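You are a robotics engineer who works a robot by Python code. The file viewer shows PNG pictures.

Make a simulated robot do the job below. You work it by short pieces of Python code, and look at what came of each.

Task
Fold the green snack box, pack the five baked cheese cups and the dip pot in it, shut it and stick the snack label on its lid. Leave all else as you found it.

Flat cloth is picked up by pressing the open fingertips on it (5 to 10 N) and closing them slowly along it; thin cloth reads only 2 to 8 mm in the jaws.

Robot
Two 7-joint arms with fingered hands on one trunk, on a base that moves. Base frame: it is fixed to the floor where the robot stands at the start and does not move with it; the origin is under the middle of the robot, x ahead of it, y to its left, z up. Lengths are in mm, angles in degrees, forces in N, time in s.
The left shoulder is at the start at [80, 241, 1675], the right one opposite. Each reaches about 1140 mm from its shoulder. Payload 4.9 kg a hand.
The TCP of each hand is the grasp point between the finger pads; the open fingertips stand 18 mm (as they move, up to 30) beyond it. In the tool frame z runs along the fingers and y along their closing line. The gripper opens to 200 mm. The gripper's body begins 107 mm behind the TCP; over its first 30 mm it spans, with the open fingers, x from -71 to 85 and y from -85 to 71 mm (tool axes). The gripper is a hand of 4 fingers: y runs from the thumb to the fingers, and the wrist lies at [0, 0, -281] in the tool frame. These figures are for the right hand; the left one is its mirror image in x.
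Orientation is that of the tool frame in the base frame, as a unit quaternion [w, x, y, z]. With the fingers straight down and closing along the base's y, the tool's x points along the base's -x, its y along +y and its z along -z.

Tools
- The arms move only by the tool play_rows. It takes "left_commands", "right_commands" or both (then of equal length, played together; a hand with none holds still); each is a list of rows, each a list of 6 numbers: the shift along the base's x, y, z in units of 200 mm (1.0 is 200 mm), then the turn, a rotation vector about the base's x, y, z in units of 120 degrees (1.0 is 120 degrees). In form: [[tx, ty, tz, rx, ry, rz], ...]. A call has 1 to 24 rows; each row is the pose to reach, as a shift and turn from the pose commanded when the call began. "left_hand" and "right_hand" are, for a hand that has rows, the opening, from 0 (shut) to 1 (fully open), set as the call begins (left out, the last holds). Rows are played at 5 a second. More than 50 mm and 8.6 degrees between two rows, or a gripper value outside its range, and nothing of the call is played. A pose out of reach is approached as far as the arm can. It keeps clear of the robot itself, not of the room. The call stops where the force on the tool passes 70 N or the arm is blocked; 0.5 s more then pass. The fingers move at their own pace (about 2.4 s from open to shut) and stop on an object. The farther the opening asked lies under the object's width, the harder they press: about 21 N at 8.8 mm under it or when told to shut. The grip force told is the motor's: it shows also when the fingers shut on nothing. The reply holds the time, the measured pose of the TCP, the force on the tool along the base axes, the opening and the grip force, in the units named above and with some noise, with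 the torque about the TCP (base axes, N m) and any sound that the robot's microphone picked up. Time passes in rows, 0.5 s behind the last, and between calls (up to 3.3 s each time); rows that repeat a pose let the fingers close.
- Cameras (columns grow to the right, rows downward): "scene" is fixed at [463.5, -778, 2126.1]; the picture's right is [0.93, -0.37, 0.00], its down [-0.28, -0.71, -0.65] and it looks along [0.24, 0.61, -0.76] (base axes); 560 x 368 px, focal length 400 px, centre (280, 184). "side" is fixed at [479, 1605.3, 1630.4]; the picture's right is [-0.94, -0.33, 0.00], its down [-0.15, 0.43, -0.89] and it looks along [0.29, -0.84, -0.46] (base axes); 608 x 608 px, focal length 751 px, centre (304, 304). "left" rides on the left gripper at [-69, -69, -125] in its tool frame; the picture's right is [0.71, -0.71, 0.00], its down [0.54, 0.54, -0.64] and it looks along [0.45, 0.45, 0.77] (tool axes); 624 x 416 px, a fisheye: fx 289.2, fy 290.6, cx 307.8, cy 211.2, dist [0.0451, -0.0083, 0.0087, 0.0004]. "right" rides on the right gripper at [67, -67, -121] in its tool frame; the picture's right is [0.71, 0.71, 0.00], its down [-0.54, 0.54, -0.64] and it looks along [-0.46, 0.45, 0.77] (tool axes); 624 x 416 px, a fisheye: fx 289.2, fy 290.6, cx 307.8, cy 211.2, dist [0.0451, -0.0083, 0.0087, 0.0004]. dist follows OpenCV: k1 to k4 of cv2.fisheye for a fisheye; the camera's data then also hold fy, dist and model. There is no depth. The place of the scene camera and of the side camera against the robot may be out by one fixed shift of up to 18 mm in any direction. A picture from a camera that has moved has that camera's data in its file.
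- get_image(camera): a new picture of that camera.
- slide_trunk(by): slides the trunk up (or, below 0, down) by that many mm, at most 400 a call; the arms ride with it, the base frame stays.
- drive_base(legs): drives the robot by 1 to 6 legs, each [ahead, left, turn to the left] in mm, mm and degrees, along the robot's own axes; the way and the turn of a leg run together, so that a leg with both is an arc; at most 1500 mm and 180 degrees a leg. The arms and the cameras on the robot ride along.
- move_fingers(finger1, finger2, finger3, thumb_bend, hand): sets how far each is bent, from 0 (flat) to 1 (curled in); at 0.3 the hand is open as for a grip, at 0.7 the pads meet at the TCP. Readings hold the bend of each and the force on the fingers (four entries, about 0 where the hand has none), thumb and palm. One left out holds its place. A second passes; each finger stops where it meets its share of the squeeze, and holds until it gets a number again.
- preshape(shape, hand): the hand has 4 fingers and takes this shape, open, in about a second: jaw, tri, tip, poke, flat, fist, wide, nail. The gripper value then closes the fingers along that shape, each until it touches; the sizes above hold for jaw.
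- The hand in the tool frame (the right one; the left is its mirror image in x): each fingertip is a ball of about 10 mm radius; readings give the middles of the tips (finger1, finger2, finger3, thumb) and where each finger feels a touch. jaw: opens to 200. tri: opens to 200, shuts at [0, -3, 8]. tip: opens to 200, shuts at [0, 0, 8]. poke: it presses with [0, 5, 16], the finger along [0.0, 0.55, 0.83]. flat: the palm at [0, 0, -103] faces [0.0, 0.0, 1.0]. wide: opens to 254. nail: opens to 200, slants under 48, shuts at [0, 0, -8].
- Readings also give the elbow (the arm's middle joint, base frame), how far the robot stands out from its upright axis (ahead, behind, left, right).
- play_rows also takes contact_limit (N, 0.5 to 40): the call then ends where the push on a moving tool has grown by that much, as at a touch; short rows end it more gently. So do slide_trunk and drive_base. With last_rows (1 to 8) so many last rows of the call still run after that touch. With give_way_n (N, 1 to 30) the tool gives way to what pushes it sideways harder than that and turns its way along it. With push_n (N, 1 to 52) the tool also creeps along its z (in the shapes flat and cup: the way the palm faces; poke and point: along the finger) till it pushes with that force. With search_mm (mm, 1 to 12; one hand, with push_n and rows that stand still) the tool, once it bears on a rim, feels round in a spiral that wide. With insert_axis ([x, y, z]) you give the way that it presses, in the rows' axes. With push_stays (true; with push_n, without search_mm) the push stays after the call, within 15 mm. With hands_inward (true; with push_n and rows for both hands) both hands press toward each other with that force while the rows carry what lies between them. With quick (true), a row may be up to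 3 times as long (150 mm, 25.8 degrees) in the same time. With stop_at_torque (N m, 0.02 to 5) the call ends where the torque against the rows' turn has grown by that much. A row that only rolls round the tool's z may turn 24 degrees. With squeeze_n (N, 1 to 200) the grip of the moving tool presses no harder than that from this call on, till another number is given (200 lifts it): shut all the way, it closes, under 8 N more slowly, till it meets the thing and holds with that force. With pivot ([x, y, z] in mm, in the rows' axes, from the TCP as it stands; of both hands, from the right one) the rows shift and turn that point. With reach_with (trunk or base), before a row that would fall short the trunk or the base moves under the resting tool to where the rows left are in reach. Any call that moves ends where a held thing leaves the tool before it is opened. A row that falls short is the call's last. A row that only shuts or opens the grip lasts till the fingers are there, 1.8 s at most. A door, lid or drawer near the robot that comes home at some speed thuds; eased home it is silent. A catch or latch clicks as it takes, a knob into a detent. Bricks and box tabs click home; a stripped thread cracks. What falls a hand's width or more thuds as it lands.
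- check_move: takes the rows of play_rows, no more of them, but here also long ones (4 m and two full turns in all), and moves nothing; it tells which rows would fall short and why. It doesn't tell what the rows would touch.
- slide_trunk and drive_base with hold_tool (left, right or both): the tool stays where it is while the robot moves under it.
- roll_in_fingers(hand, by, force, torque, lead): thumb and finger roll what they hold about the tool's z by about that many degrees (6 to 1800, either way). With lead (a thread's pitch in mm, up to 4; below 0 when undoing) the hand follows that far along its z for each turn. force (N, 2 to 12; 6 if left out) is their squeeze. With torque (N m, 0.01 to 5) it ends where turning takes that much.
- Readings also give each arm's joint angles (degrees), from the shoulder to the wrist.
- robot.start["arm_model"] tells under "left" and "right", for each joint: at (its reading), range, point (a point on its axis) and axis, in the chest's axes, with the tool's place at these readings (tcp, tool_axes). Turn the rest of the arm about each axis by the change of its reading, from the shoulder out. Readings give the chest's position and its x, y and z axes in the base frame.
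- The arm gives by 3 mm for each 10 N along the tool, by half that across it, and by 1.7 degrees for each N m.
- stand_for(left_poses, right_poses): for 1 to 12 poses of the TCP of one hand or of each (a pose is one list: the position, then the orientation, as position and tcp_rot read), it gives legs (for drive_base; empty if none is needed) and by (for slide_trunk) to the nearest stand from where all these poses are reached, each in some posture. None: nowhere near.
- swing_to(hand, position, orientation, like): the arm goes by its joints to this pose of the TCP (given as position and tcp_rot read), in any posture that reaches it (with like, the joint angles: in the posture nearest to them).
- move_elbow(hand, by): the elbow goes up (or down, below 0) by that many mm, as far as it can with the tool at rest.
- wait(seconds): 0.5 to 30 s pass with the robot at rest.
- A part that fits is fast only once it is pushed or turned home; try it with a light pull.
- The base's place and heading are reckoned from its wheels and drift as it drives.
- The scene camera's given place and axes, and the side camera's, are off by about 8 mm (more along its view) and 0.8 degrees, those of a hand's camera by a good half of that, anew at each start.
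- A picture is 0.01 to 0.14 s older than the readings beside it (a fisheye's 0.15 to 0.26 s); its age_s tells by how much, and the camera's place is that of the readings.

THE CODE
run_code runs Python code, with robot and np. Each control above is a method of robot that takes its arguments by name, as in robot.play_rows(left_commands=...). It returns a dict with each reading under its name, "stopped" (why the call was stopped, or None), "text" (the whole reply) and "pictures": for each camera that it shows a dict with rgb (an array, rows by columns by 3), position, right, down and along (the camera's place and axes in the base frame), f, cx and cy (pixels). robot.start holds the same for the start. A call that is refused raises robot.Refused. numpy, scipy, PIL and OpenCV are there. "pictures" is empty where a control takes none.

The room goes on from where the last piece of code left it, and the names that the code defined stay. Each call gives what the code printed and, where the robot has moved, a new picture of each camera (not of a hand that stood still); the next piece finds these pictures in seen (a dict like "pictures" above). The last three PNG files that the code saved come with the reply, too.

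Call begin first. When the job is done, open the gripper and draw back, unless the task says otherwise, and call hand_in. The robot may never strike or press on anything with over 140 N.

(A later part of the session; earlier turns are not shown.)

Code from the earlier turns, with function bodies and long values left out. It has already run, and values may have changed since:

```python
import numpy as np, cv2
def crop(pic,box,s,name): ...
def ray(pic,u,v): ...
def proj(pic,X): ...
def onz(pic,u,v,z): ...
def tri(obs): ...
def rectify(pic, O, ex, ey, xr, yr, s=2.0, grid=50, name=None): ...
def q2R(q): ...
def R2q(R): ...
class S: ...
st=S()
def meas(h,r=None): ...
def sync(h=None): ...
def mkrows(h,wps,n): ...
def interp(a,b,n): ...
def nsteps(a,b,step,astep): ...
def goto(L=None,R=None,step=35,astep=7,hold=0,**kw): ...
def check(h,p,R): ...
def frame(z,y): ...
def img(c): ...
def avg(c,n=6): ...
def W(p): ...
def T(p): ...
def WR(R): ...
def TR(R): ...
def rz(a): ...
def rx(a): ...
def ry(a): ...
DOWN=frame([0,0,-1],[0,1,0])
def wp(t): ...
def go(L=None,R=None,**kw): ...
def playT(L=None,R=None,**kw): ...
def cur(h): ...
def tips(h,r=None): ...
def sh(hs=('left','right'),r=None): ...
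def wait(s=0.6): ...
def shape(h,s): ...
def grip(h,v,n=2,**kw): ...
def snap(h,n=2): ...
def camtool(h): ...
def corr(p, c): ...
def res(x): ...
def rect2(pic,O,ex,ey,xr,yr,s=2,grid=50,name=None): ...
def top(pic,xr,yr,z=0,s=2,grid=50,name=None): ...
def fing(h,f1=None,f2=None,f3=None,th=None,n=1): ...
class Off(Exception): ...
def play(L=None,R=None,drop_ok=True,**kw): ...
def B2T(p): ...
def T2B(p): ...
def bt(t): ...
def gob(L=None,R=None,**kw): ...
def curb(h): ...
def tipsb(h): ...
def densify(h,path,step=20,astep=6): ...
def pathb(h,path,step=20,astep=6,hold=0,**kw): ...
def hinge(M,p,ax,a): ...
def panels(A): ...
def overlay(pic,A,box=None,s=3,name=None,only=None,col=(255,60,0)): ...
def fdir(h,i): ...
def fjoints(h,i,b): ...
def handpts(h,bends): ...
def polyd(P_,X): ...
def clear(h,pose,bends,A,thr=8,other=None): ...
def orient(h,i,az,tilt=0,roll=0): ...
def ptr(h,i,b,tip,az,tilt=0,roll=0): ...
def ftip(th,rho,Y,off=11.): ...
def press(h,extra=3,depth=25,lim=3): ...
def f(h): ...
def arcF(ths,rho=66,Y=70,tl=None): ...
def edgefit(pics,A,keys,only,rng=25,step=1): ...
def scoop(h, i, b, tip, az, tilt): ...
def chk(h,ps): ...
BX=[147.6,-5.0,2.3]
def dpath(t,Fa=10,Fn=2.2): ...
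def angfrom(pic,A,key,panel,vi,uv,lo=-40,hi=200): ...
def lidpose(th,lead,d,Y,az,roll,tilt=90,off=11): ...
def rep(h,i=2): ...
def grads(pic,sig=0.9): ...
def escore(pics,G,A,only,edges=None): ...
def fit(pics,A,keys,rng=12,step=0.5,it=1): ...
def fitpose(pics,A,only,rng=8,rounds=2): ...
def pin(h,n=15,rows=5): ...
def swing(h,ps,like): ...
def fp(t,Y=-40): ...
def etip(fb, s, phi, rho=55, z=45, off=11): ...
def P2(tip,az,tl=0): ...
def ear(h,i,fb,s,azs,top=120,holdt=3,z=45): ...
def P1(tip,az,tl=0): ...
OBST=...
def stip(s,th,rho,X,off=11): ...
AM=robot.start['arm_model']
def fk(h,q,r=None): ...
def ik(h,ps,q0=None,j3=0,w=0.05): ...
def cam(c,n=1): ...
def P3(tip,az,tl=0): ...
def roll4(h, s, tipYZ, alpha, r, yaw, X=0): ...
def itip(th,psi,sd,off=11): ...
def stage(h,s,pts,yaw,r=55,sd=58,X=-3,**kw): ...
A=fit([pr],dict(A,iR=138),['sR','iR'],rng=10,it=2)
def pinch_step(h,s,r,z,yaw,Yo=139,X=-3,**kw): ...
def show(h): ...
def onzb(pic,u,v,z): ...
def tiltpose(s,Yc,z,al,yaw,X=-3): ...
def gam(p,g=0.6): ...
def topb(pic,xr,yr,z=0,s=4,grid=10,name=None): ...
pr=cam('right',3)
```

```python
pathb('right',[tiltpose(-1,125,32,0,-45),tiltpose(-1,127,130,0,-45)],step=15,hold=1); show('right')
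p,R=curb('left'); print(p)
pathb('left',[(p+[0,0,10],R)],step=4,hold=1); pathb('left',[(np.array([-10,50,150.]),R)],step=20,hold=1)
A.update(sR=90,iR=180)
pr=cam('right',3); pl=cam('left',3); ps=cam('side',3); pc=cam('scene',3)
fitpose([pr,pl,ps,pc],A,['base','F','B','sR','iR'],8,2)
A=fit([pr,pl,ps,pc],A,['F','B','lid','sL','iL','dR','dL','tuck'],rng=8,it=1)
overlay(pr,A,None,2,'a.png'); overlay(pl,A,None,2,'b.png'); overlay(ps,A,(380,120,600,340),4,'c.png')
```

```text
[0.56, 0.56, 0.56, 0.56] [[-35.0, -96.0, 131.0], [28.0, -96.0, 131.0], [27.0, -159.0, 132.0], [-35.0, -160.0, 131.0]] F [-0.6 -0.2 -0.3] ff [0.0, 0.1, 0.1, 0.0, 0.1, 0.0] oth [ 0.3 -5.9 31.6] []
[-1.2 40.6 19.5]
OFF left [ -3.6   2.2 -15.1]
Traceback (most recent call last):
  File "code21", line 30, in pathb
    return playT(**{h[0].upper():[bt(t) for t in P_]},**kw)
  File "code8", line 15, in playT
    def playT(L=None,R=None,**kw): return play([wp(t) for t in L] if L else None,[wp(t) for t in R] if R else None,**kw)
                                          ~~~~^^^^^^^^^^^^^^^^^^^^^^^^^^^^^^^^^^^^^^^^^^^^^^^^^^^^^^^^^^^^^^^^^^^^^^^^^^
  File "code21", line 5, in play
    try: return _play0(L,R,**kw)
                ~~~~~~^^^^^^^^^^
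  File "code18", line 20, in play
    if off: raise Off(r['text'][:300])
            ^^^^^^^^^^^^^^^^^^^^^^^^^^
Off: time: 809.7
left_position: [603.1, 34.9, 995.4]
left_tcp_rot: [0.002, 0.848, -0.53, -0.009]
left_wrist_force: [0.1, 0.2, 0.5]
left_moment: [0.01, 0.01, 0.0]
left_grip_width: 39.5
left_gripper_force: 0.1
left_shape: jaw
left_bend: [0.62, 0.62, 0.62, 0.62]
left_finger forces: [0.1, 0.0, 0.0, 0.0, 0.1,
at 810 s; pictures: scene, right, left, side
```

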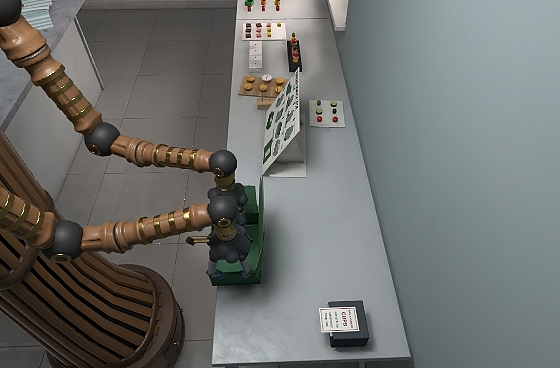

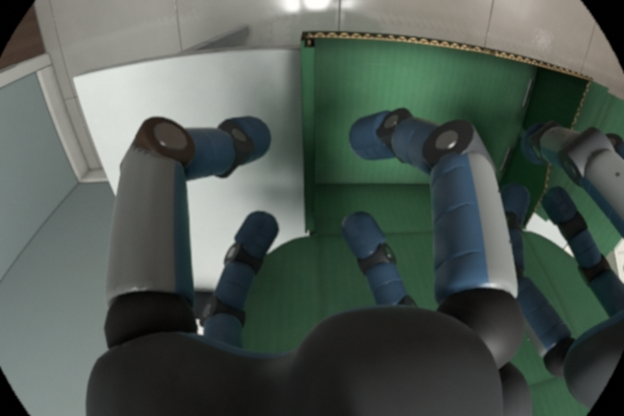

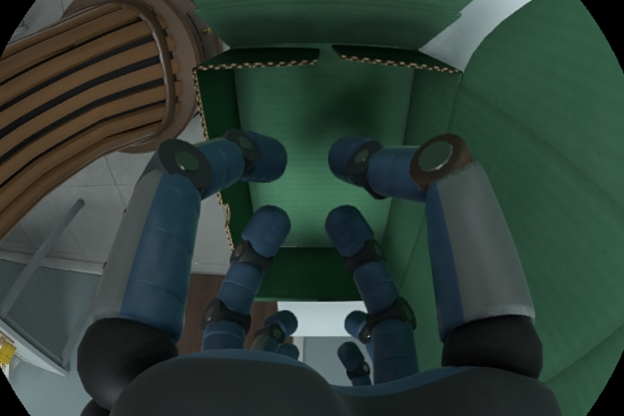

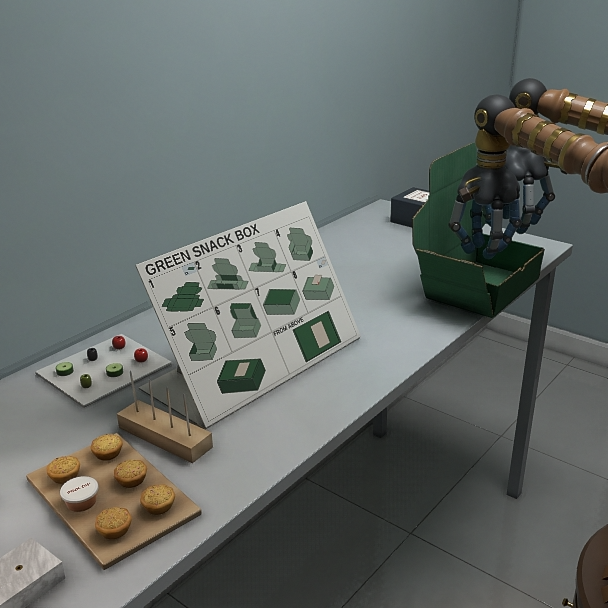

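```python
print(st.r['left_joint angles'],st.r['right_joint angles'],AM['left']['range'])
A.update(sR=90,iR=180)
pr=cam('right',3); pl=cam('left',3); ps=cam('side',3); pc=cam('scene',3)
fitpose([pr,pl,ps,pc],A,['base','F','B','sR','iR'],8,2)
A=fit([pr,pl,ps,pc],A,['F','B','lid','sL','iL','dR','dL','tuck'],rng=8,it=1)
overlay(pr,A,None,2,'a.png'); overlay(pl,A,None,2,'b.png'); overlay(ps,A,(380,120,600,340),4,'c.png')
```

```text
[-21.9, 16.0, 2.3, 82.4, -0.4, -99.2, -115.3] [-21.7, 13.9, 13.7, 86.4, -3.5, -99.6, -37.1] [[-107.0, 107.0], [-66.0, 124.0], [-147.0, 147.0], [2.0, 147.0], [-164.0, 164.0], [-115.0, 115.0], [-172.0, 172.0]]
BX [ 58.5 -65.5   0.6]
{'F': 88.0, 'B': 84.5, 'lid': 0.5, 'sL': 65.0, 'iL': -4.5, 'dR': 20.0, 'dL': 3.0, 'tuck': 4.5}
at 810 s; pictures: a.png, b.png, c.png
```

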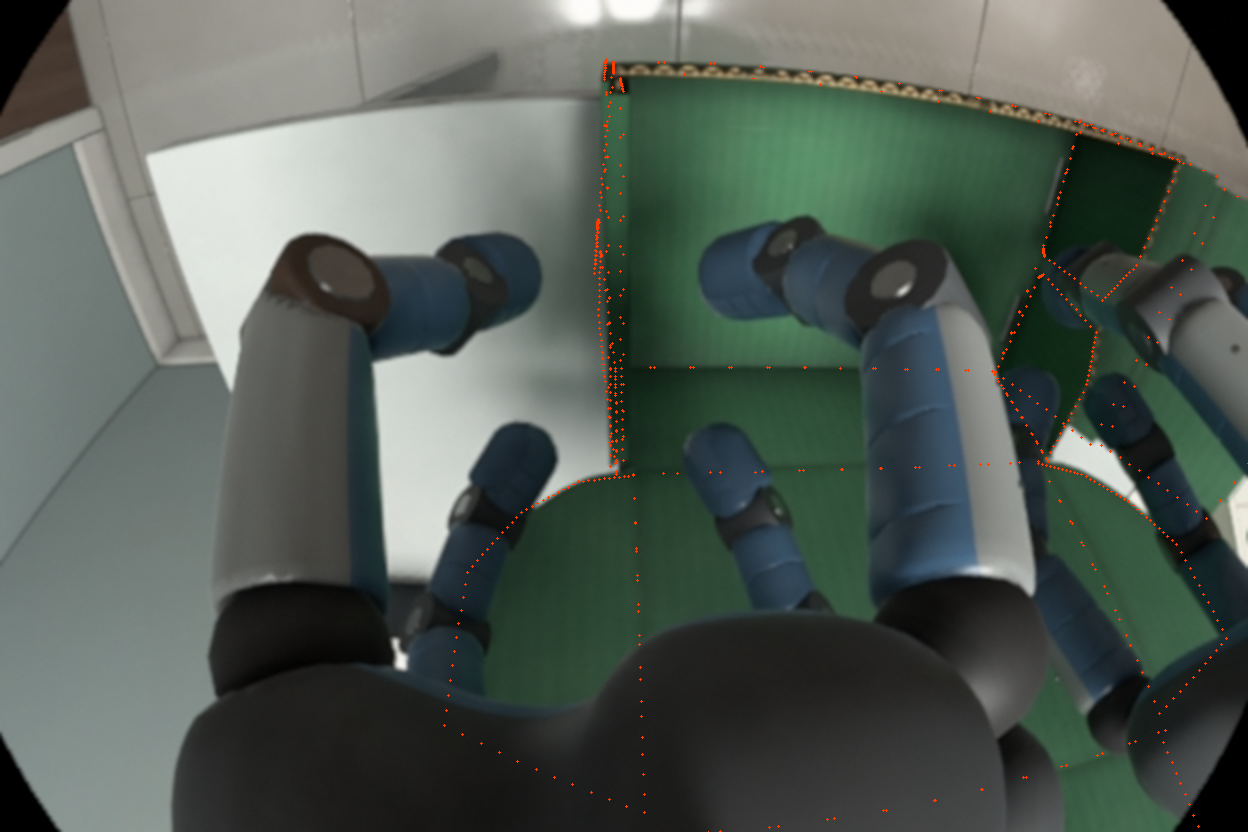

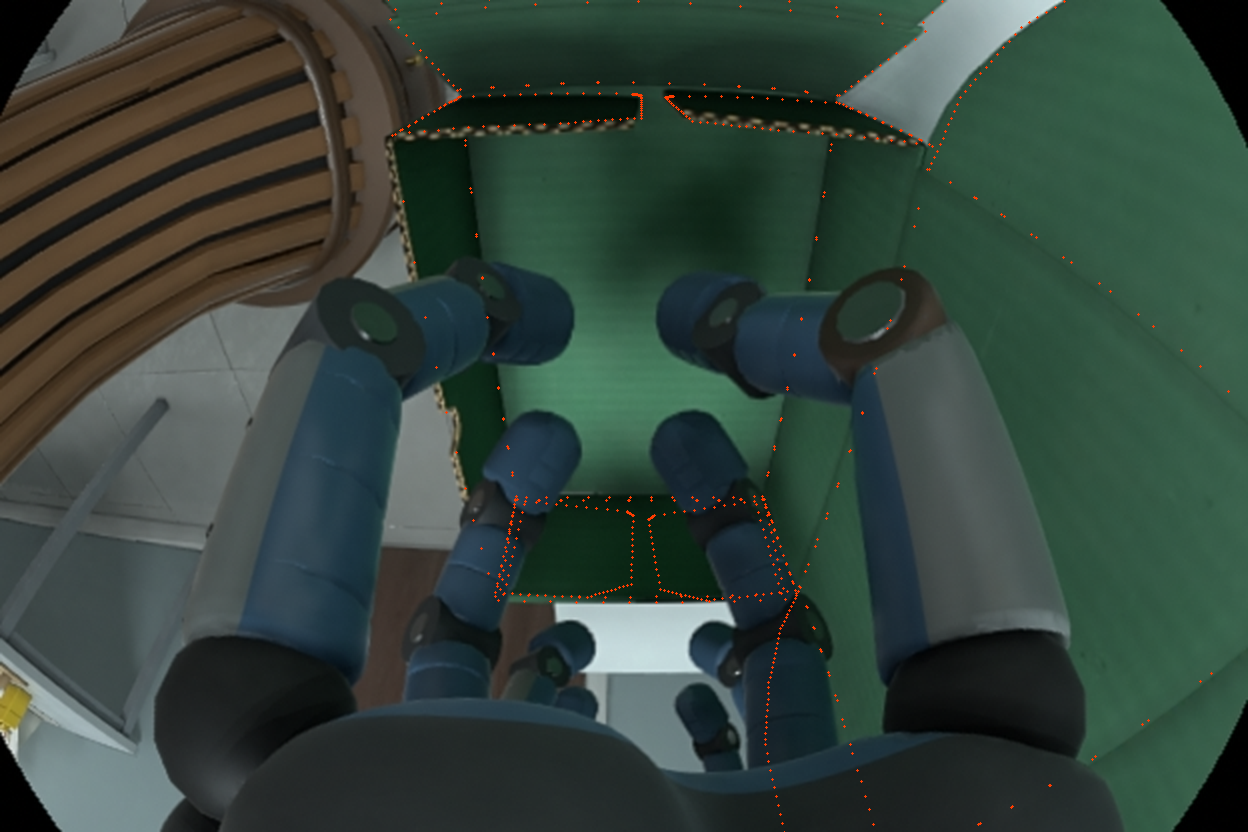

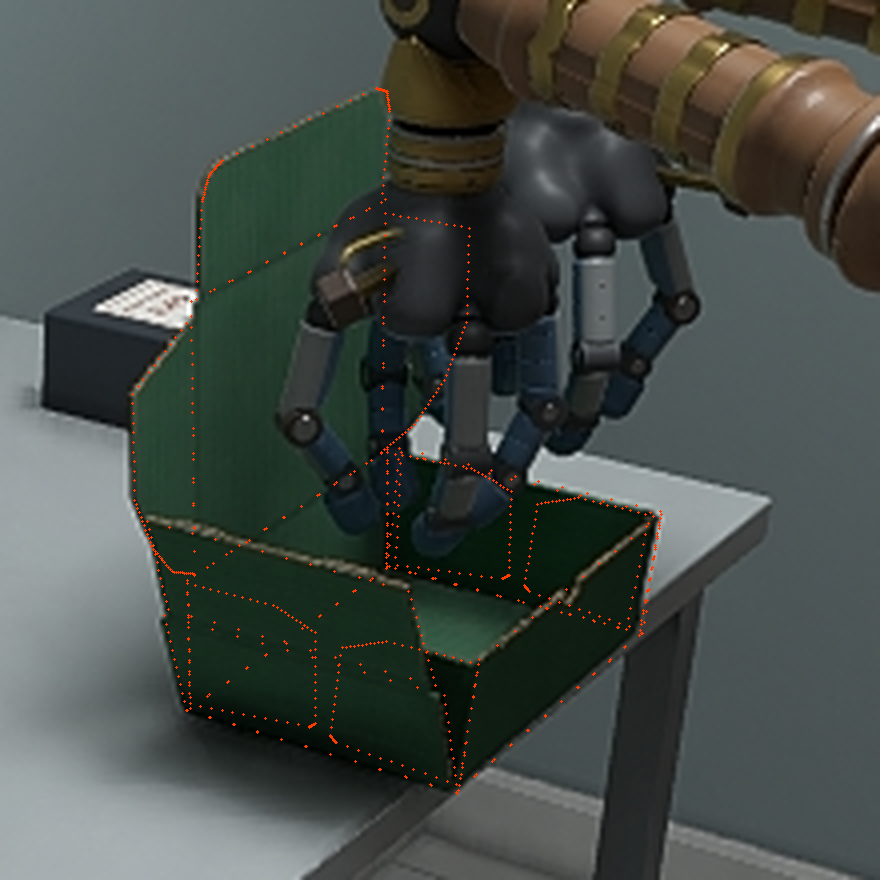

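```python
BX[1]=-64.5
A.update(B=86,F=87,iL=-2)
print(OBST)
ST=[(52,0,37),(62,0,35),(75,5,30),(90,15,28),(90,45,25),(90,70,21),(90,90,18),(90,110,13),(90,125,5),(90,135,0)]
Rpin=(np.array([0,-42,20.]),rz(45)*DOWN)
b55=[.3+(110-55)/250]*4; b30=[.62]*4
for th,psi,al in ST:
    ps_=roll4('left',1,itip(th,psi,58),al,55,-135,-3)
    print((th,psi,al),np.round(ps_[0]),clear('left',ps_,b55,dict(A,sL=max(th,65),iL=psi),6,other=('right',Rpin,b30)),ik('left',ps_,q0=[-20,20,0,80,0,-90,-25])[:2])
print(clear('right',Rpin,b30,A,10), ik('right',Rpin,q0=st.r['right_joint angles']))
```

```text
{'table': ([-4, -450, -35], [598, 2000, 0]), 'disp': ([328, -415, 0], [478, -288, 72]), 'board': ([148, 292, 0], [350, 720, 50]), 'board2': ([178, 298, 50], [350, 720, 110]), 'board3': ([210, 295, 110], [350, 720, 180]), 'board4': ([250, 292, 180], [350, 720, 270])}
(52, 0, 37) [ -3. 259.  90.]  (array([ 14.5,  17.1,   3.6,  66.7,  34.1, -95.4, -63. ]), 0.0021664686190740927)
(62, 0, 35) [ -3. 239. 106.] f1.1-iL:-3 f2.1-iL:-3 (array([ 12.1,  15.4,   3.1,  72.2,  33. , -96.4, -58.8]), 0.0020223247420233384)
(75, 5, 30) [ -3. 206. 126.] f1.1-iL:-6 f2.1-iL:-6 (array([  7.4,  13.4,   2.1,  79.4,  29.3, -97.1, -51.8]), 0.0016556299656706889)
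(90, 15, 28) [ -3. 159. 133.] f1.2-iL:-0 f2.2-iL:-0 (array([  2.5,  12.5,   1. ,  82.3,  27.8, -95.8, -45.8]), 0.0013220874691998452)
(90, 45, 25) [ -3. 129. 125.] f1.2-iL:-0 f2.2-iL:-0 (array([ -1.3,  12.4,   0.2,  82.1,  25. , -93.6, -42. ]), 0.0010067320616556678)
(90, 70, 21) [ -3. 111. 108.] f1.2-iL:-0 f2.2-iL:-0 (array([ -4.5,  12.7,  -0.5,  80.5,  21. , -91.2, -39.1]), 0.0007156272623338206)
(90, 90, 18) [ -3. 103.  91.] f4.2-eFL:4 f3.2-eBL:4 f3.2-sL:0 f4.2-sL:0 f1.2-iL:-0 f2.2-iL:-0 (array([ -6.4,  13.2,  -0.9,  78.1,  18. , -88.9, -37.6]), 0.0005797427051970586)
(90, 110, 13) [ -3. 103.  73.] f4.2-eFL:5 f3.2-eBL:5 f3.2-sL:1 f4.2-sL:1 f1.2-iL:-0 f2.2-iL:-0 (array([ -8.5,  13.8,  -1.4,  75.7,  13.1, -87.3, -35.4]), 0.0005417515851404572)
(90, 125, 5) [ -3. 106.  63.] f1.2-iL:-0 f2.2-iL:-0 (array([-11.5,  14.9,  -2. ,  73.8,   5.3, -87.4, -31.6]), 0.0008552532937110892)
(90, 135, 0) [ -3. 111.  57.] f1.2-iL:-0 f2.2-iL:-0 (array([-13.3,  15.7,  -2.4,  72. ,   0.6, -87.6, -29.3]), 0.0011229140301948664)
f1.2-base:-0 f2.2-base:-0 f3.2-base:-0 f4.2-base:-0 f1.2-table:1 f2.2-table:1 f3.2-table:1 f4.2-table:1 (array([ -16.3,   18.7,   -2.7,   62.5,    0.9,  -81.1, -116.4]), 0.001345187643510108, array([-320.3, -237.9,  405.7]))
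at 810 s; pictures: none, as the robot has not moved
```

```python
p,R=curb('left'); print(p)
start=roll4('left',1,itip(52,0,58),37,55,-135,-3)
pathb('left',[(np.array([-20,80,170.]),R),(np.array([-25,130,195.]),rz(-195)*DOWN),(np.array([-25,210,200.]),rx(-18)*rz(-150)*DOWN),(start[0]+[-10,5,100],start[1])],step=25,hold=1)
grip('left',0.45,3)
p,R=curb('right')
pathb('right',[(np.array([-12,-110,145.]),R)],right_hand=0.2,hold=3)
pathb('right',[(np.array([-12,-50,145.]),rz(45)*DOWN)],step=20,astep=8,hold=1)
pathb('right',[(np.array([0,-42,100.]),rz(45)*DOWN),(np.array([0,-42,30.]),rz(45)*DOWN)],step=15,hold=1)
show('right'); show('left')
```

```text
[-13.   57.9 134.9]
[0.62, 0.62, 0.62, 0.62] [[-22.0, -63.0, 20.0], [-21.0, -21.0, 20.0], [21.0, -22.0, 19.0], [21.0, -63.0, 20.0]] F [ 1.2 -0.1 -0.1] ff [0.0, 0.0, 0.0, 0.0, 0.0, 0.0] oth [-0.6 -0.3 -0.3] []
[0.52, 0.52, 0.52, 0.52] [[-51.0, 228.0, 206.0], [26.0, 227.0, 205.0], [25.0, 290.0, 161.0], [-51.0, 290.0, 160.0]] F [-0.6 -0.3 -0.3] ff [0.1, 0.0, 0.1, 0.1, 0.1, 0.0] oth [ 1.2 -0.1 -0.1] []
at 823 s; pictures: scene, right, left, side
```

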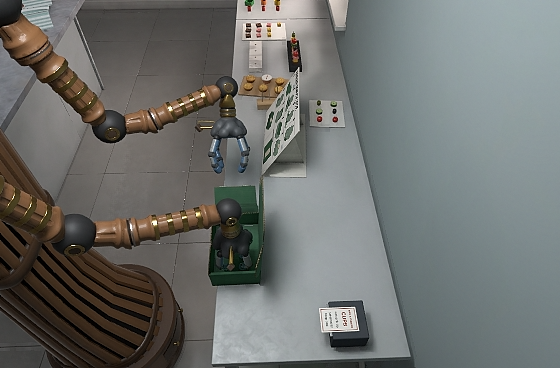

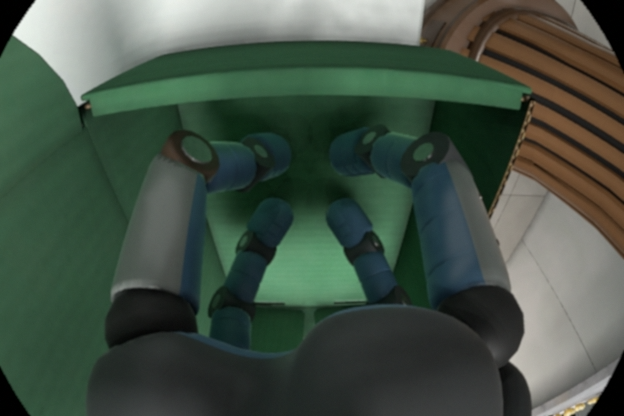

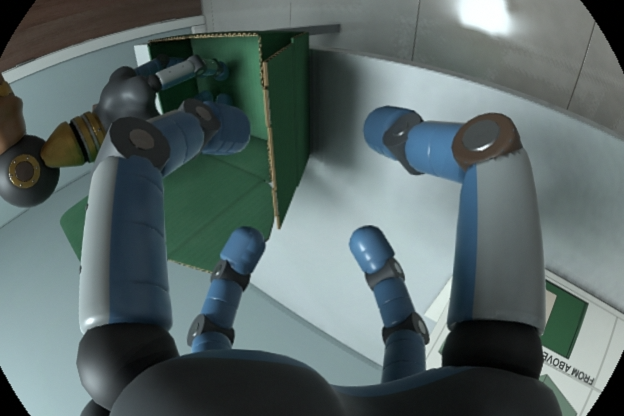

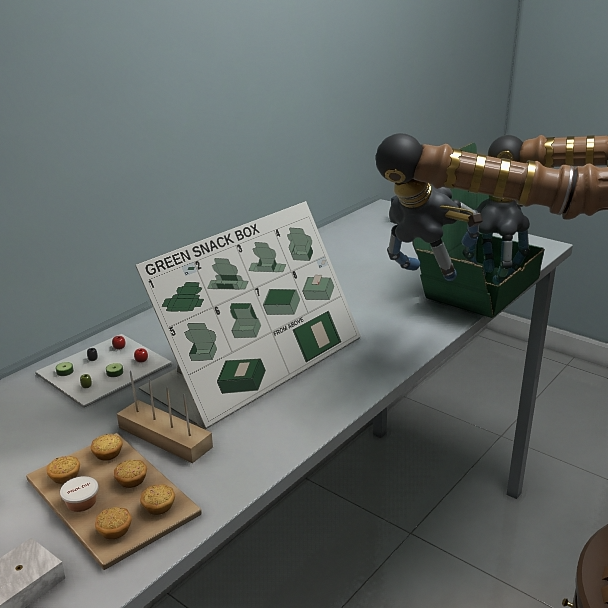

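```python
press('right',extra=2,depth=16); pin('right',24,rows=6); show('right')
pathb('left',[start],step=15,hold=1); show('left')
stage('left',1,ST[0:3],-135)
stage('left',1,ST[2:4],-135)
pl=cam('left',2); ps=cam('side',2)
A=fit([pl,ps],dict(A,sL=88,iL=15),['sL','iL'],rng=10,it=2)
overlay(pl,A,None,2,'b.png',only=['sL','iL','F','base','eFL','eBL'])
```

```text
>> stopped in row 6 (right hand): the force on the tool changed by as much as was asked
touch at [  59.8 -107.3   21.7]
[0.66, 0.66, 0.65, 0.62] [[-12.0, -60.0, 13.0], [-12.0, -27.0, 14.0], [21.0, -26.0, 13.0], [21.0, -61.0, 13.0]] F [-0.6 -1.8 18.4] ff [3.1, 3.0, 2.9, 0.1, 10.9, 0.0] oth [ 0.1 -0.  -0.2] []
[0.52, 0.52, 0.52, 0.52] [[-43.0, 224.0, 106.0], [34.0, 222.0, 105.0], [34.0, 285.0, 60.0], [-43.0, 285.0, 59.0]] F [ 0.   0.5 -0.3] ff [0.0, 0.0, 0.0, 0.0, 0.0, 0.1] oth [-0.2 -0.5 23.2] []
(75, 5, 30) tips [[-42.0, 169.0, 136.0], [35.0, 168.0, 137.0], [34.0, 235.0, 99.0], [-42.0, 236.0, 98.0]] F [-0.4  0.2  0.1] ff [0.0, 0.2, 0.0, 0.0, 0.0, 0.1] oth [-1.8  1.3 23.5]
(90, 15, 28) tips [[-41.0, 123.0, 143.0], [36.0, 122.0, 143.0], [35.0, 190.0, 108.0], [-42.0, 191.0, 107.0]] F [0. 1. 0.] ff [0.0, 0.9, 0.0, 0.0, 0.1, 0.0] oth [-2.  1. 24.]
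{'sL': 87.5, 'iL': 22.0}
at 836 s; pictures: scene, right, left, side, b.png
```

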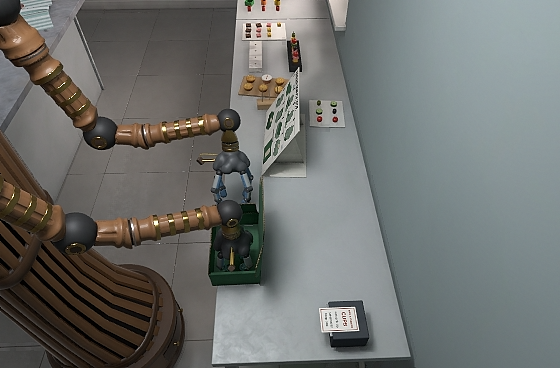

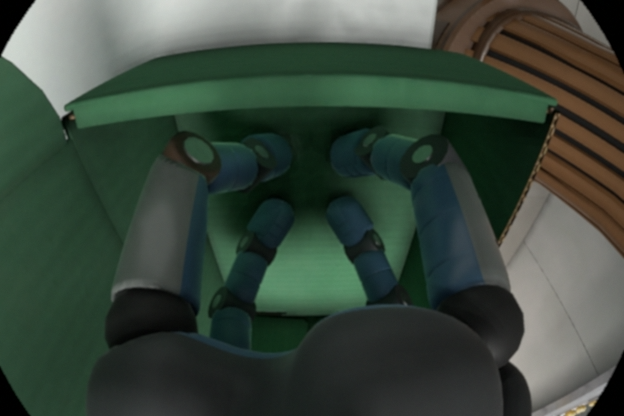

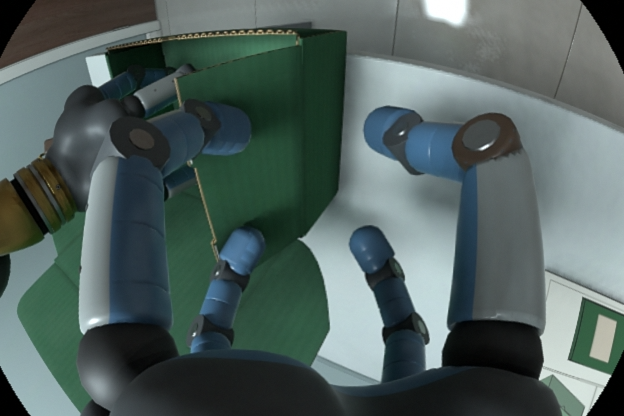

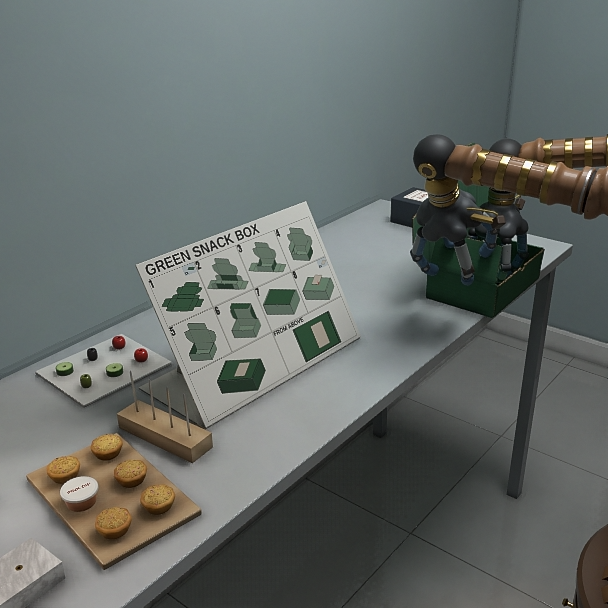

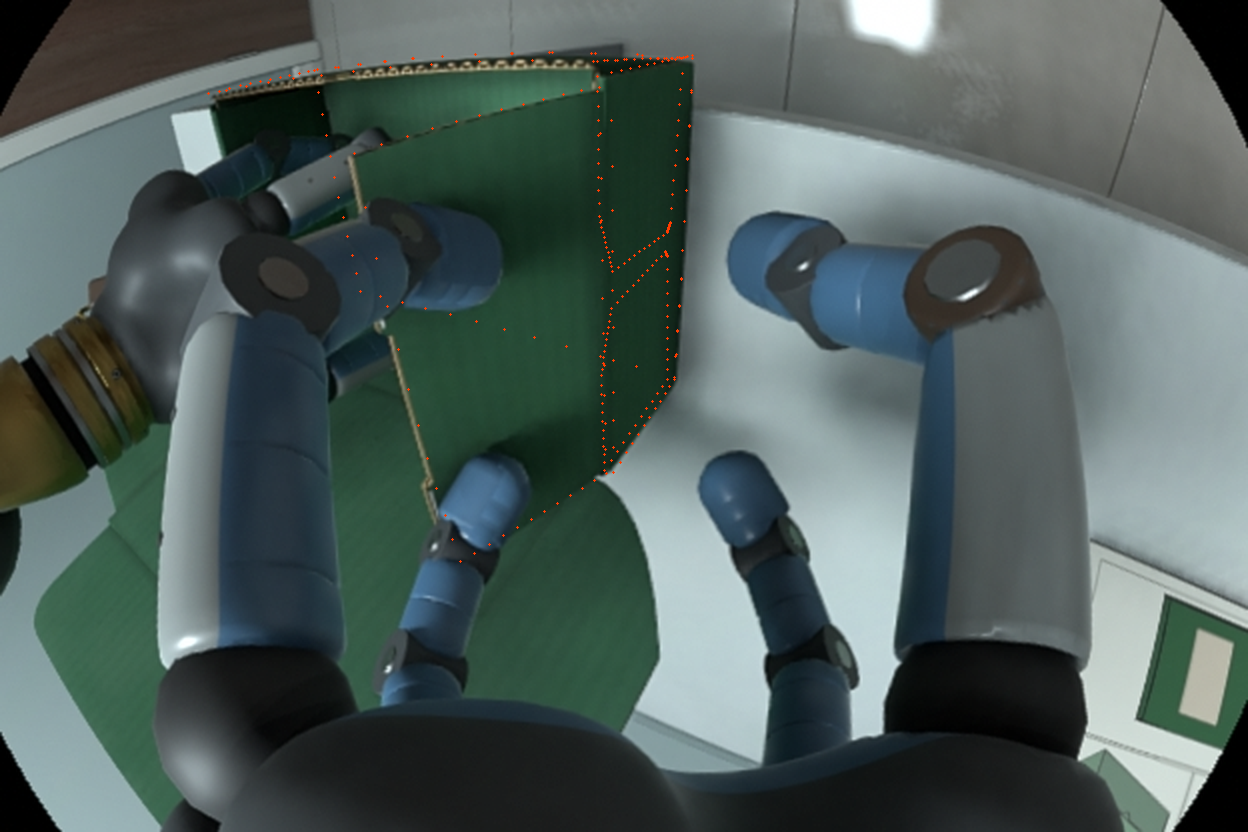

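```python
stage('left',1,ST[3:5],-135)
stage('left',1,ST[4:6],-135)
stage('left',1,ST[5:7],-135)
stage('left',1,ST[6:8],-135)
pl=cam('left',2)
A=fit([pl],dict(A,sL=88,iL=115),['sL','iL'],rng=10,it=2)
overlay(pl,A,None,2,'b.png',only=['sL','iL','F','base','eFL','eBL'])
```

```text
(90, 45, 25) tips [[-42.0, 91.0, 135.0], [35.0, 90.0, 136.0], [34.0, 161.0, 104.0], [-42.0, 161.0, 102.0]] F [-0.3  2.5  1.2] ff [0.3, 1.7, 0.0, 0.1, 0.0, 0.1] oth [-2.9  2.1 25.7]
(90, 70, 21) tips [[-43.0, 73.0, 116.0], [35.0, 70.0, 117.0], [34.0, 144.0, 90.0], [-43.0, 145.0, 89.0]] F [0.3 1.1 1.6] ff [0.5, 1.3, 0.0, 0.1, 0.1, 0.0] oth [-2.3  1.  25. ]
(90, 90, 18) tips [[-42.0, 65.0, 95.0], [36.0, 65.0, 94.0], [36.0, 138.0, 70.0], [-42.0, 139.0, 71.0]] F [0.1 1.4 2. ] ff [1.6, 0.5, 0.4, 0.0, 0.0, 0.1] oth [-1.  -0.2 25.1]
(90, 110, 13) tips [[-43.0, 63.0, 75.0], [36.0, 63.0, 74.0], [34.0, 138.0, 57.0], [-43.0, 139.0, 57.0]] F [0.1 0.4 1.7] ff [0.9, 0.6, 0.5, 0.0, 0.0, 0.0] oth [-0.6  0.3 25. ]
{'sL': 88.0, 'iL': 107.0}
at 843 s; pictures: scene, left, side, b.png
```

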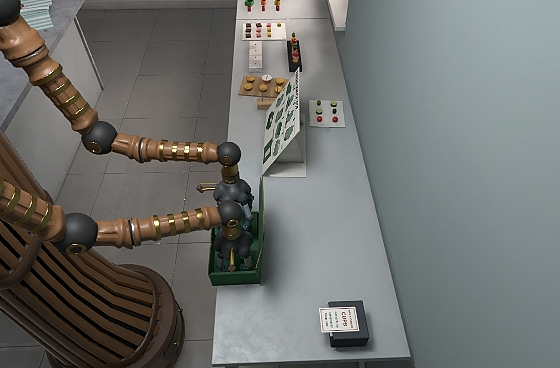

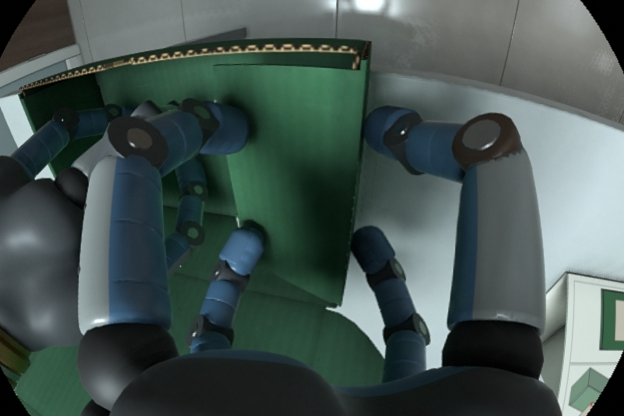

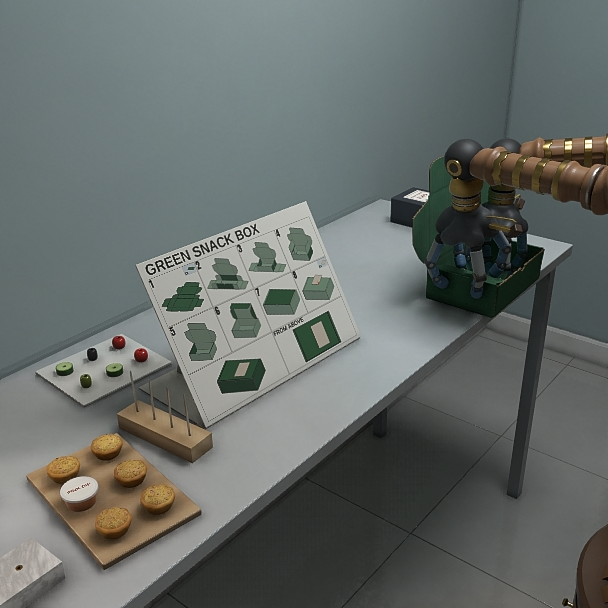

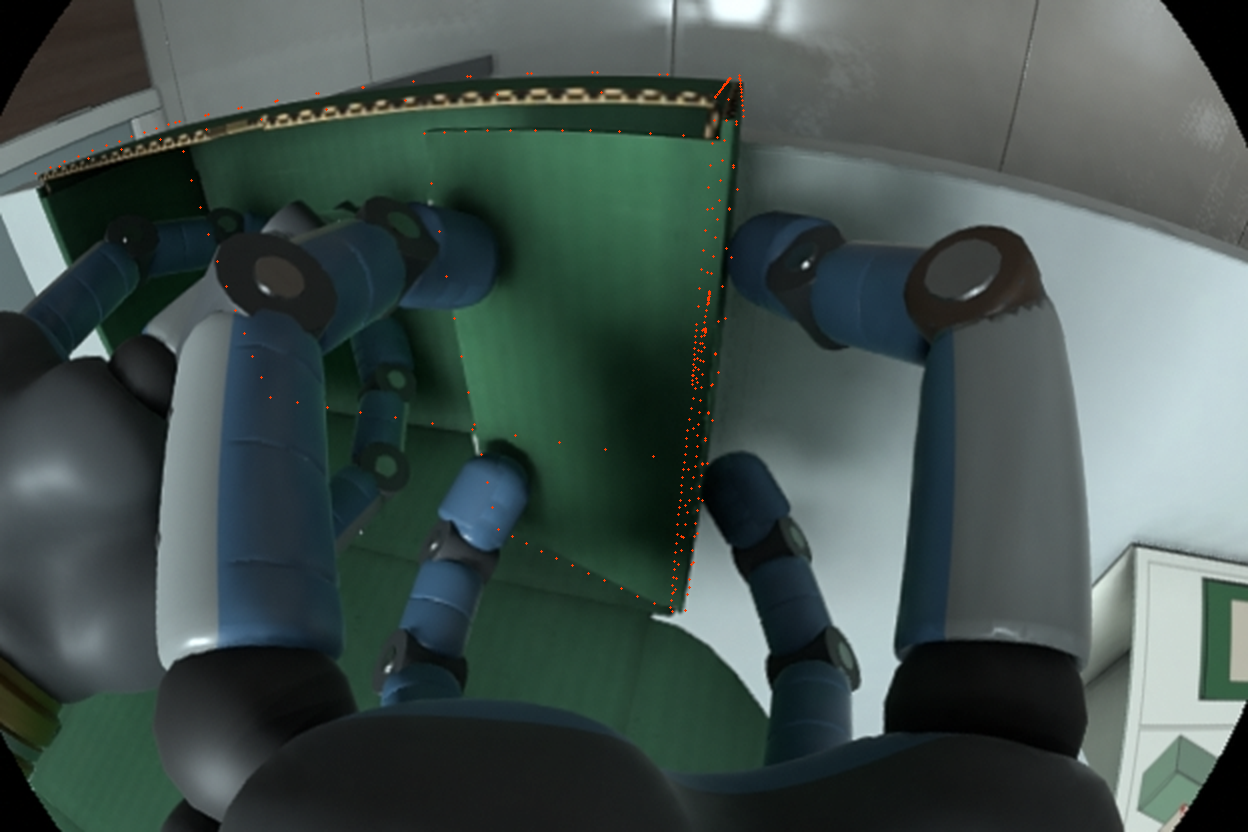

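```python
stage('left',1,ST[7:9],-135)
stage('left',1,ST[8:10],-135)
pathb('left',[tiltpose(1,116,38,0,-135)],step=4,hold=1); show('left')
fing('left',.57,.57,.57,.57); show('left')
pathb('left',[tiltpose(1,114,26,0,-135),tiltpose(1,117,22,0,-135)],step=3,hold=1); show('left')
pin('right',32,rows=6); show('right')
```

```text
(90, 125, 5) tips [[-42.0, 68.0, 59.0], [36.0, 68.0, 58.0], [35.0, 145.0, 52.0], [-42.0, 145.0, 53.0]] F [-0.5 -0.6  1.5] ff [1.7, 0.1, 0.0, 0.1, 0.0, 0.0] oth [ 0.6  0.1 22.9]
(90, 135, 0) tips [[-41.0, 71.0, 49.0], [37.0, 72.0, 49.0], [35.0, 149.0, 49.0], [-41.0, 150.0, 50.0]] F [ 0.  -1.   1.8] ff [2.1, 0.0, 0.0, 0.0, 0.0, 0.0] oth [-0.7 -0.7 25.2]
[0.52, 0.52, 0.52, 0.52] [[-43.0, 77.0, 38.0], [36.0, 77.0, 39.0], [35.0, 154.0, 39.0], [-42.0, 155.0, 39.0]] F [-0.2 -1.6  2.3] ff [2.0, 0.1, 0.1, 0.1, 0.0, 0.0] oth [-1.  -1.8 25.2] []
[0.57, 0.57, 0.56, 0.56] [[-34.0, 85.0, 39.0], [26.0, 86.0, 40.0], [28.0, 147.0, 39.0], [-35.0, 148.0, 38.0]] F [ 0.1 -1.6  0.8] ff [0.6, 1.2, 0.0, 0.0, 0.1, 0.0] oth [-2.4 -0.2 25.4] []
  >> stopped in row 2 (left hand): the held thing left the tool; the commanded pose is now the measured one
[0.59, 0.56, 0.56, 0.56] [[-28.0, 89.0, 21.0], [29.0, 85.0, 21.0], [29.0, 149.0, 22.0], [-35.0, 149.0, 22.0]] F [-0.4 -2.   0.8] ff [1.5, 0.0, 0.0, 0.0, 0.0, 0.0] oth [-0.9 -1.1 23.4] []
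[0.62, 0.62, 0.62, 0.61] [[-19.0, -65.0, 13.0], [-19.0, -21.0, 14.0], [25.0, -22.0, 13.0], [23.0, -64.0, 13.0]] F [-2.8 -0.9 30.6] ff [7.3, 14.0, 3.7, 0.1, 4.4, 0.0] oth [-0.1 -1.4  0.7] []
at 853 s; pictures: scene, left, side
```

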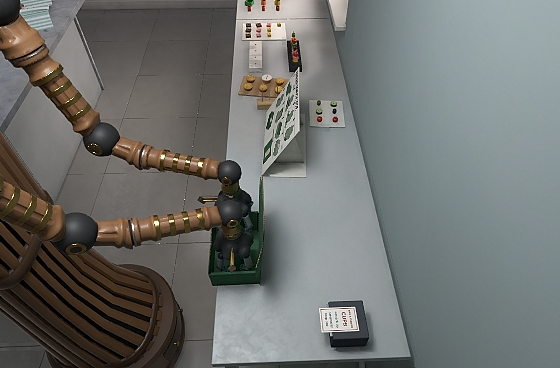

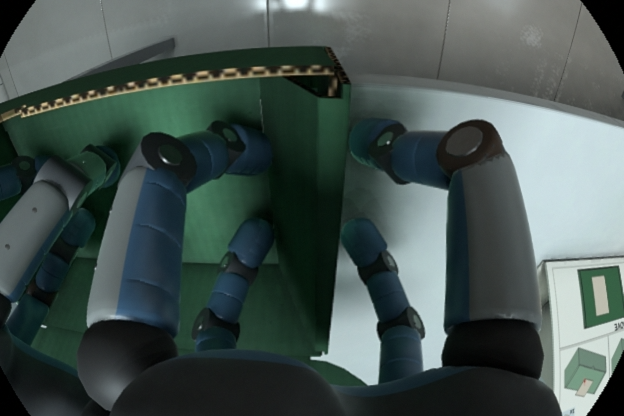

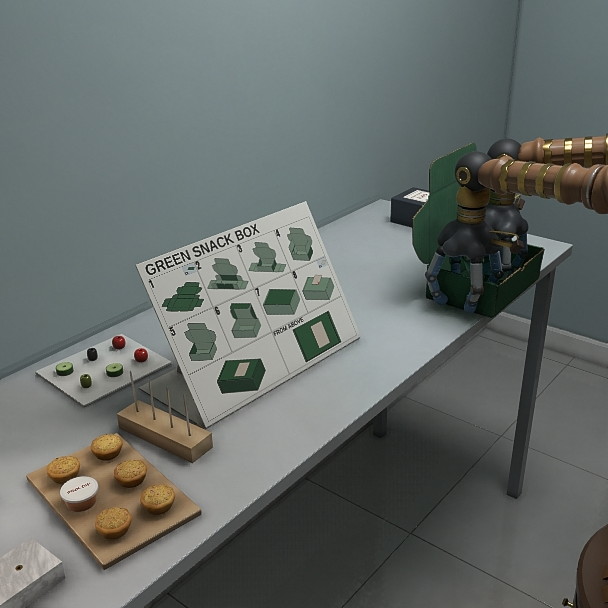

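```python
for Yc,z in [(122,23),(127,24.5),(132,26),(137,27),(141,27.5),(144,27.5),(147,27),(150,26.5)]:
    pathb('left',[tiltpose(1,Yc,z,0,-135)],step=1.7,hold=1); show('left')
    if -f('left')[1]>23 or 'click' in st.r['text']: break
pl=cam('left',3); topb(gam(pl),(-100,0),(70,150),1.5,6,10,'b.png')
```

```text
[0.58, 0.56, 0.56, 0.56] [[-30.0, 92.0, 24.0], [29.0, 90.0, 23.0], [29.0, 154.0, 24.0], [-35.0, 154.0, 24.0]] F [-0.2 -2.2  0.3] ff [2.5, 0.0, 0.0, 0.0, 0.0, 0.0] oth [-3.  -1.1 30.4] []
[0.57, 0.56, 0.56, 0.56] [[-27.0, 94.0, 23.0], [30.0, 94.0, 25.0], [30.0, 158.0, 24.0], [-34.0, 158.0, 24.0]] F [ 0.5 -4.8  0. ] ff [3.3, 1.0, 0.0, 0.0, 0.1, 0.0] oth [-2.9  0.6 32.9] []
[0.57, 0.56, 0.56, 0.56] [[-29.0, 96.0, 23.0], [29.0, 96.0, 25.0], [29.0, 161.0, 25.0], [-35.0, 162.0, 25.0]] F [ 0.7 -9.2  0.7] ff [4.2, 3.9, 0.0, 0.1, 0.0, 0.1] oth [-3.1  1.1 31. ] []
[0.56, 0.55, 0.56, 0.56] [[-29.0, 96.0, 25.0], [29.0, 96.0, 26.0], [28.0, 163.0, 27.0], [-35.0, 163.0, 27.0]] F [  0.1 -14.5  -1.1] ff [6.2, 6.6, 0.0, 0.0, 0.0, 0.0] oth [-1.6  1.3 31.6] []
[0.55, 0.54, 0.56, 0.56] [[-31.0, 99.0, 25.0], [28.0, 98.0, 26.0], [28.0, 168.0, 27.0], [-36.0, 168.0, 27.0]] F [  0.9 -14.5  -0.6] ff [6.5, 8.1, 0.0, 0.1, 0.0, 0.0] oth [-3.   2.  31.7] []
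[0.56, 0.55, 0.56, 0.56] [[-30.0, 102.0, 26.0], [29.0, 104.0, 27.0], [29.0, 171.0, 27.0], [-35.0, 171.0, 27.0]] F [  0.3 -15.1  -1.2] ff [6.5, 8.0, 0.1, 0.0, 0.1, 0.0] oth [-1.8  3.2 30.6] []
[0.55, 0.54, 0.56, 0.56] [[-30.0, 104.0, 25.0], [29.0, 104.0, 26.0], [29.0, 172.0, 26.0], [-35.0, 173.0, 26.0]] F [ -0.8 -16.9  -0.3] ff [7.4, 9.0, 0.0, 0.0, 0.0, 0.0] oth [-0.5  4.7 31.4] []
[0.55, 0.54, 0.56, 0.56] [[-30.0, 105.0, 26.0], [27.0, 106.0, 27.0], [28.0, 175.0, 28.0], [-36.0, 175.0, 28.0]] F [ -0.  -19.    1.3] ff [8.5, 10.5, 0.1, 0.1, 0.1, 0.0] oth [-1.3  6.4 31.4] []
at 863 s; pictures: scene, left, side, b.png
```

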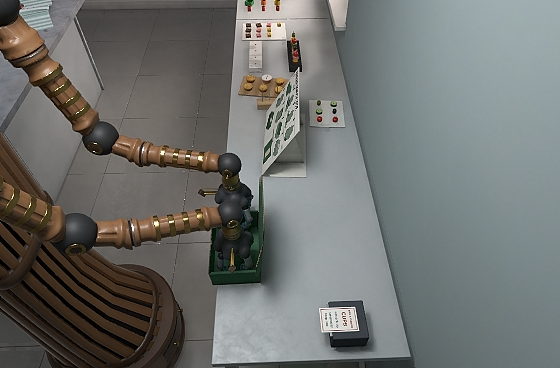

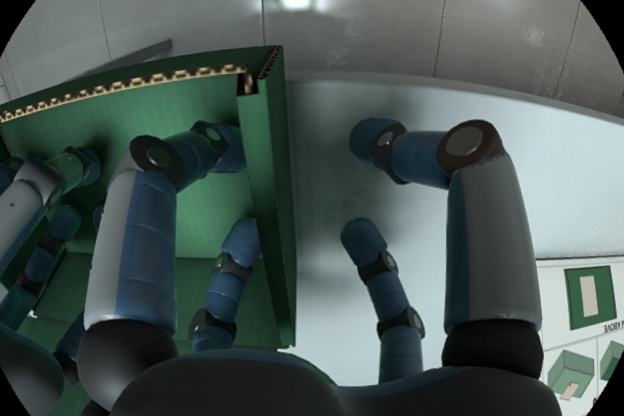

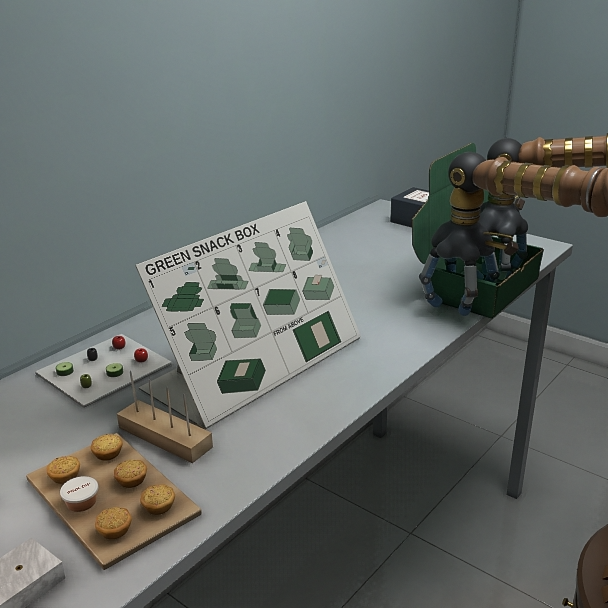

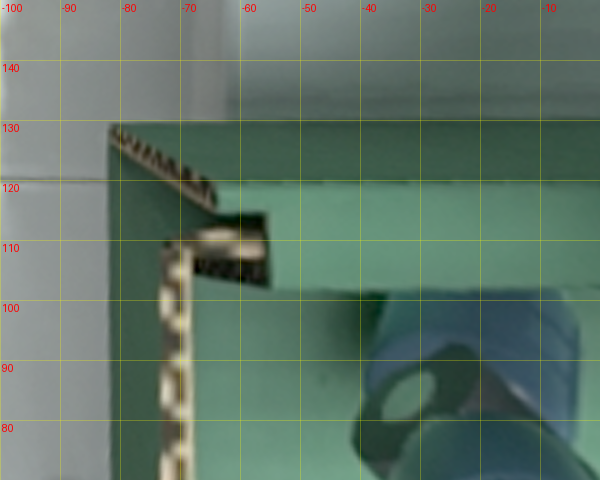

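```python
for Yc,z in [(151,29),(153,29.5),(155,29.5),(157,29.5),(159,29)]:
    pathb('left',[tiltpose(1,Yc,z,0,-135)],step=1.5,hold=2); show('left')
    if -f('left')[1]>23 or 'click' in st.r['text']: break
pl=cam('left',3); topb(gam(pl),(-100,0),(70,150),1.5,6,10,'b.png')
```

```text
[0.55, 0.54, 0.56, 0.56] [[-28.0, 107.0, 26.0], [29.0, 108.0, 27.0], [30.0, 177.0, 28.0], [-34.0, 178.0, 28.0]] F [  1.4 -17.7  -2.8] ff [7.3, 9.4, 0.0, 0.0, 0.0, 0.1] oth [-1.5  3.8 33.4] []
[0.55, 0.54, 0.56, 0.56] [[-31.0, 110.0, 27.0], [28.0, 110.0, 28.0], [29.0, 179.0, 29.0], [-35.0, 179.0, 29.0]] F [  0.4 -17.1  -3.4] ff [7.2, 9.4, 0.1, 0.0, 0.0, 0.1] oth [-0.8  4.3 33.3] []
[0.55, 0.54, 0.56, 0.56] [[-31.0, 113.0, 27.0], [28.0, 114.0, 28.0], [29.0, 182.0, 29.0], [-35.0, 182.0, 29.0]] F [  0.2 -15.7  -3. ] ff [6.1, 8.0, 0.0, 0.0, 0.0, 0.0] oth [-0.   3.3 32.5] []
[0.55, 0.54, 0.56, 0.56] [[-31.0, 115.0, 25.0], [28.0, 116.0, 26.0], [29.0, 184.0, 27.0], [-35.0, 184.0, 27.0]] F [ -0.1 -15.3  -2.7] ff [6.8, 8.7, 0.0, 0.0, 0.0, 0.0] oth [-0.1  4.  31.4] []
[0.55, 0.54, 0.56, 0.56] [[-29.0, 116.0, 27.0], [30.0, 117.0, 28.0], [30.0, 185.0, 29.0], [-34.0, 185.0, 28.0]] F [  0.2 -14.9  -3. ] ff [6.5, 8.5, 0.0, 0.0, 0.0, 0.0] oth [-0.8  4.  31.9] []
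at 869 s; pictures: scene, left, side, b.png
```

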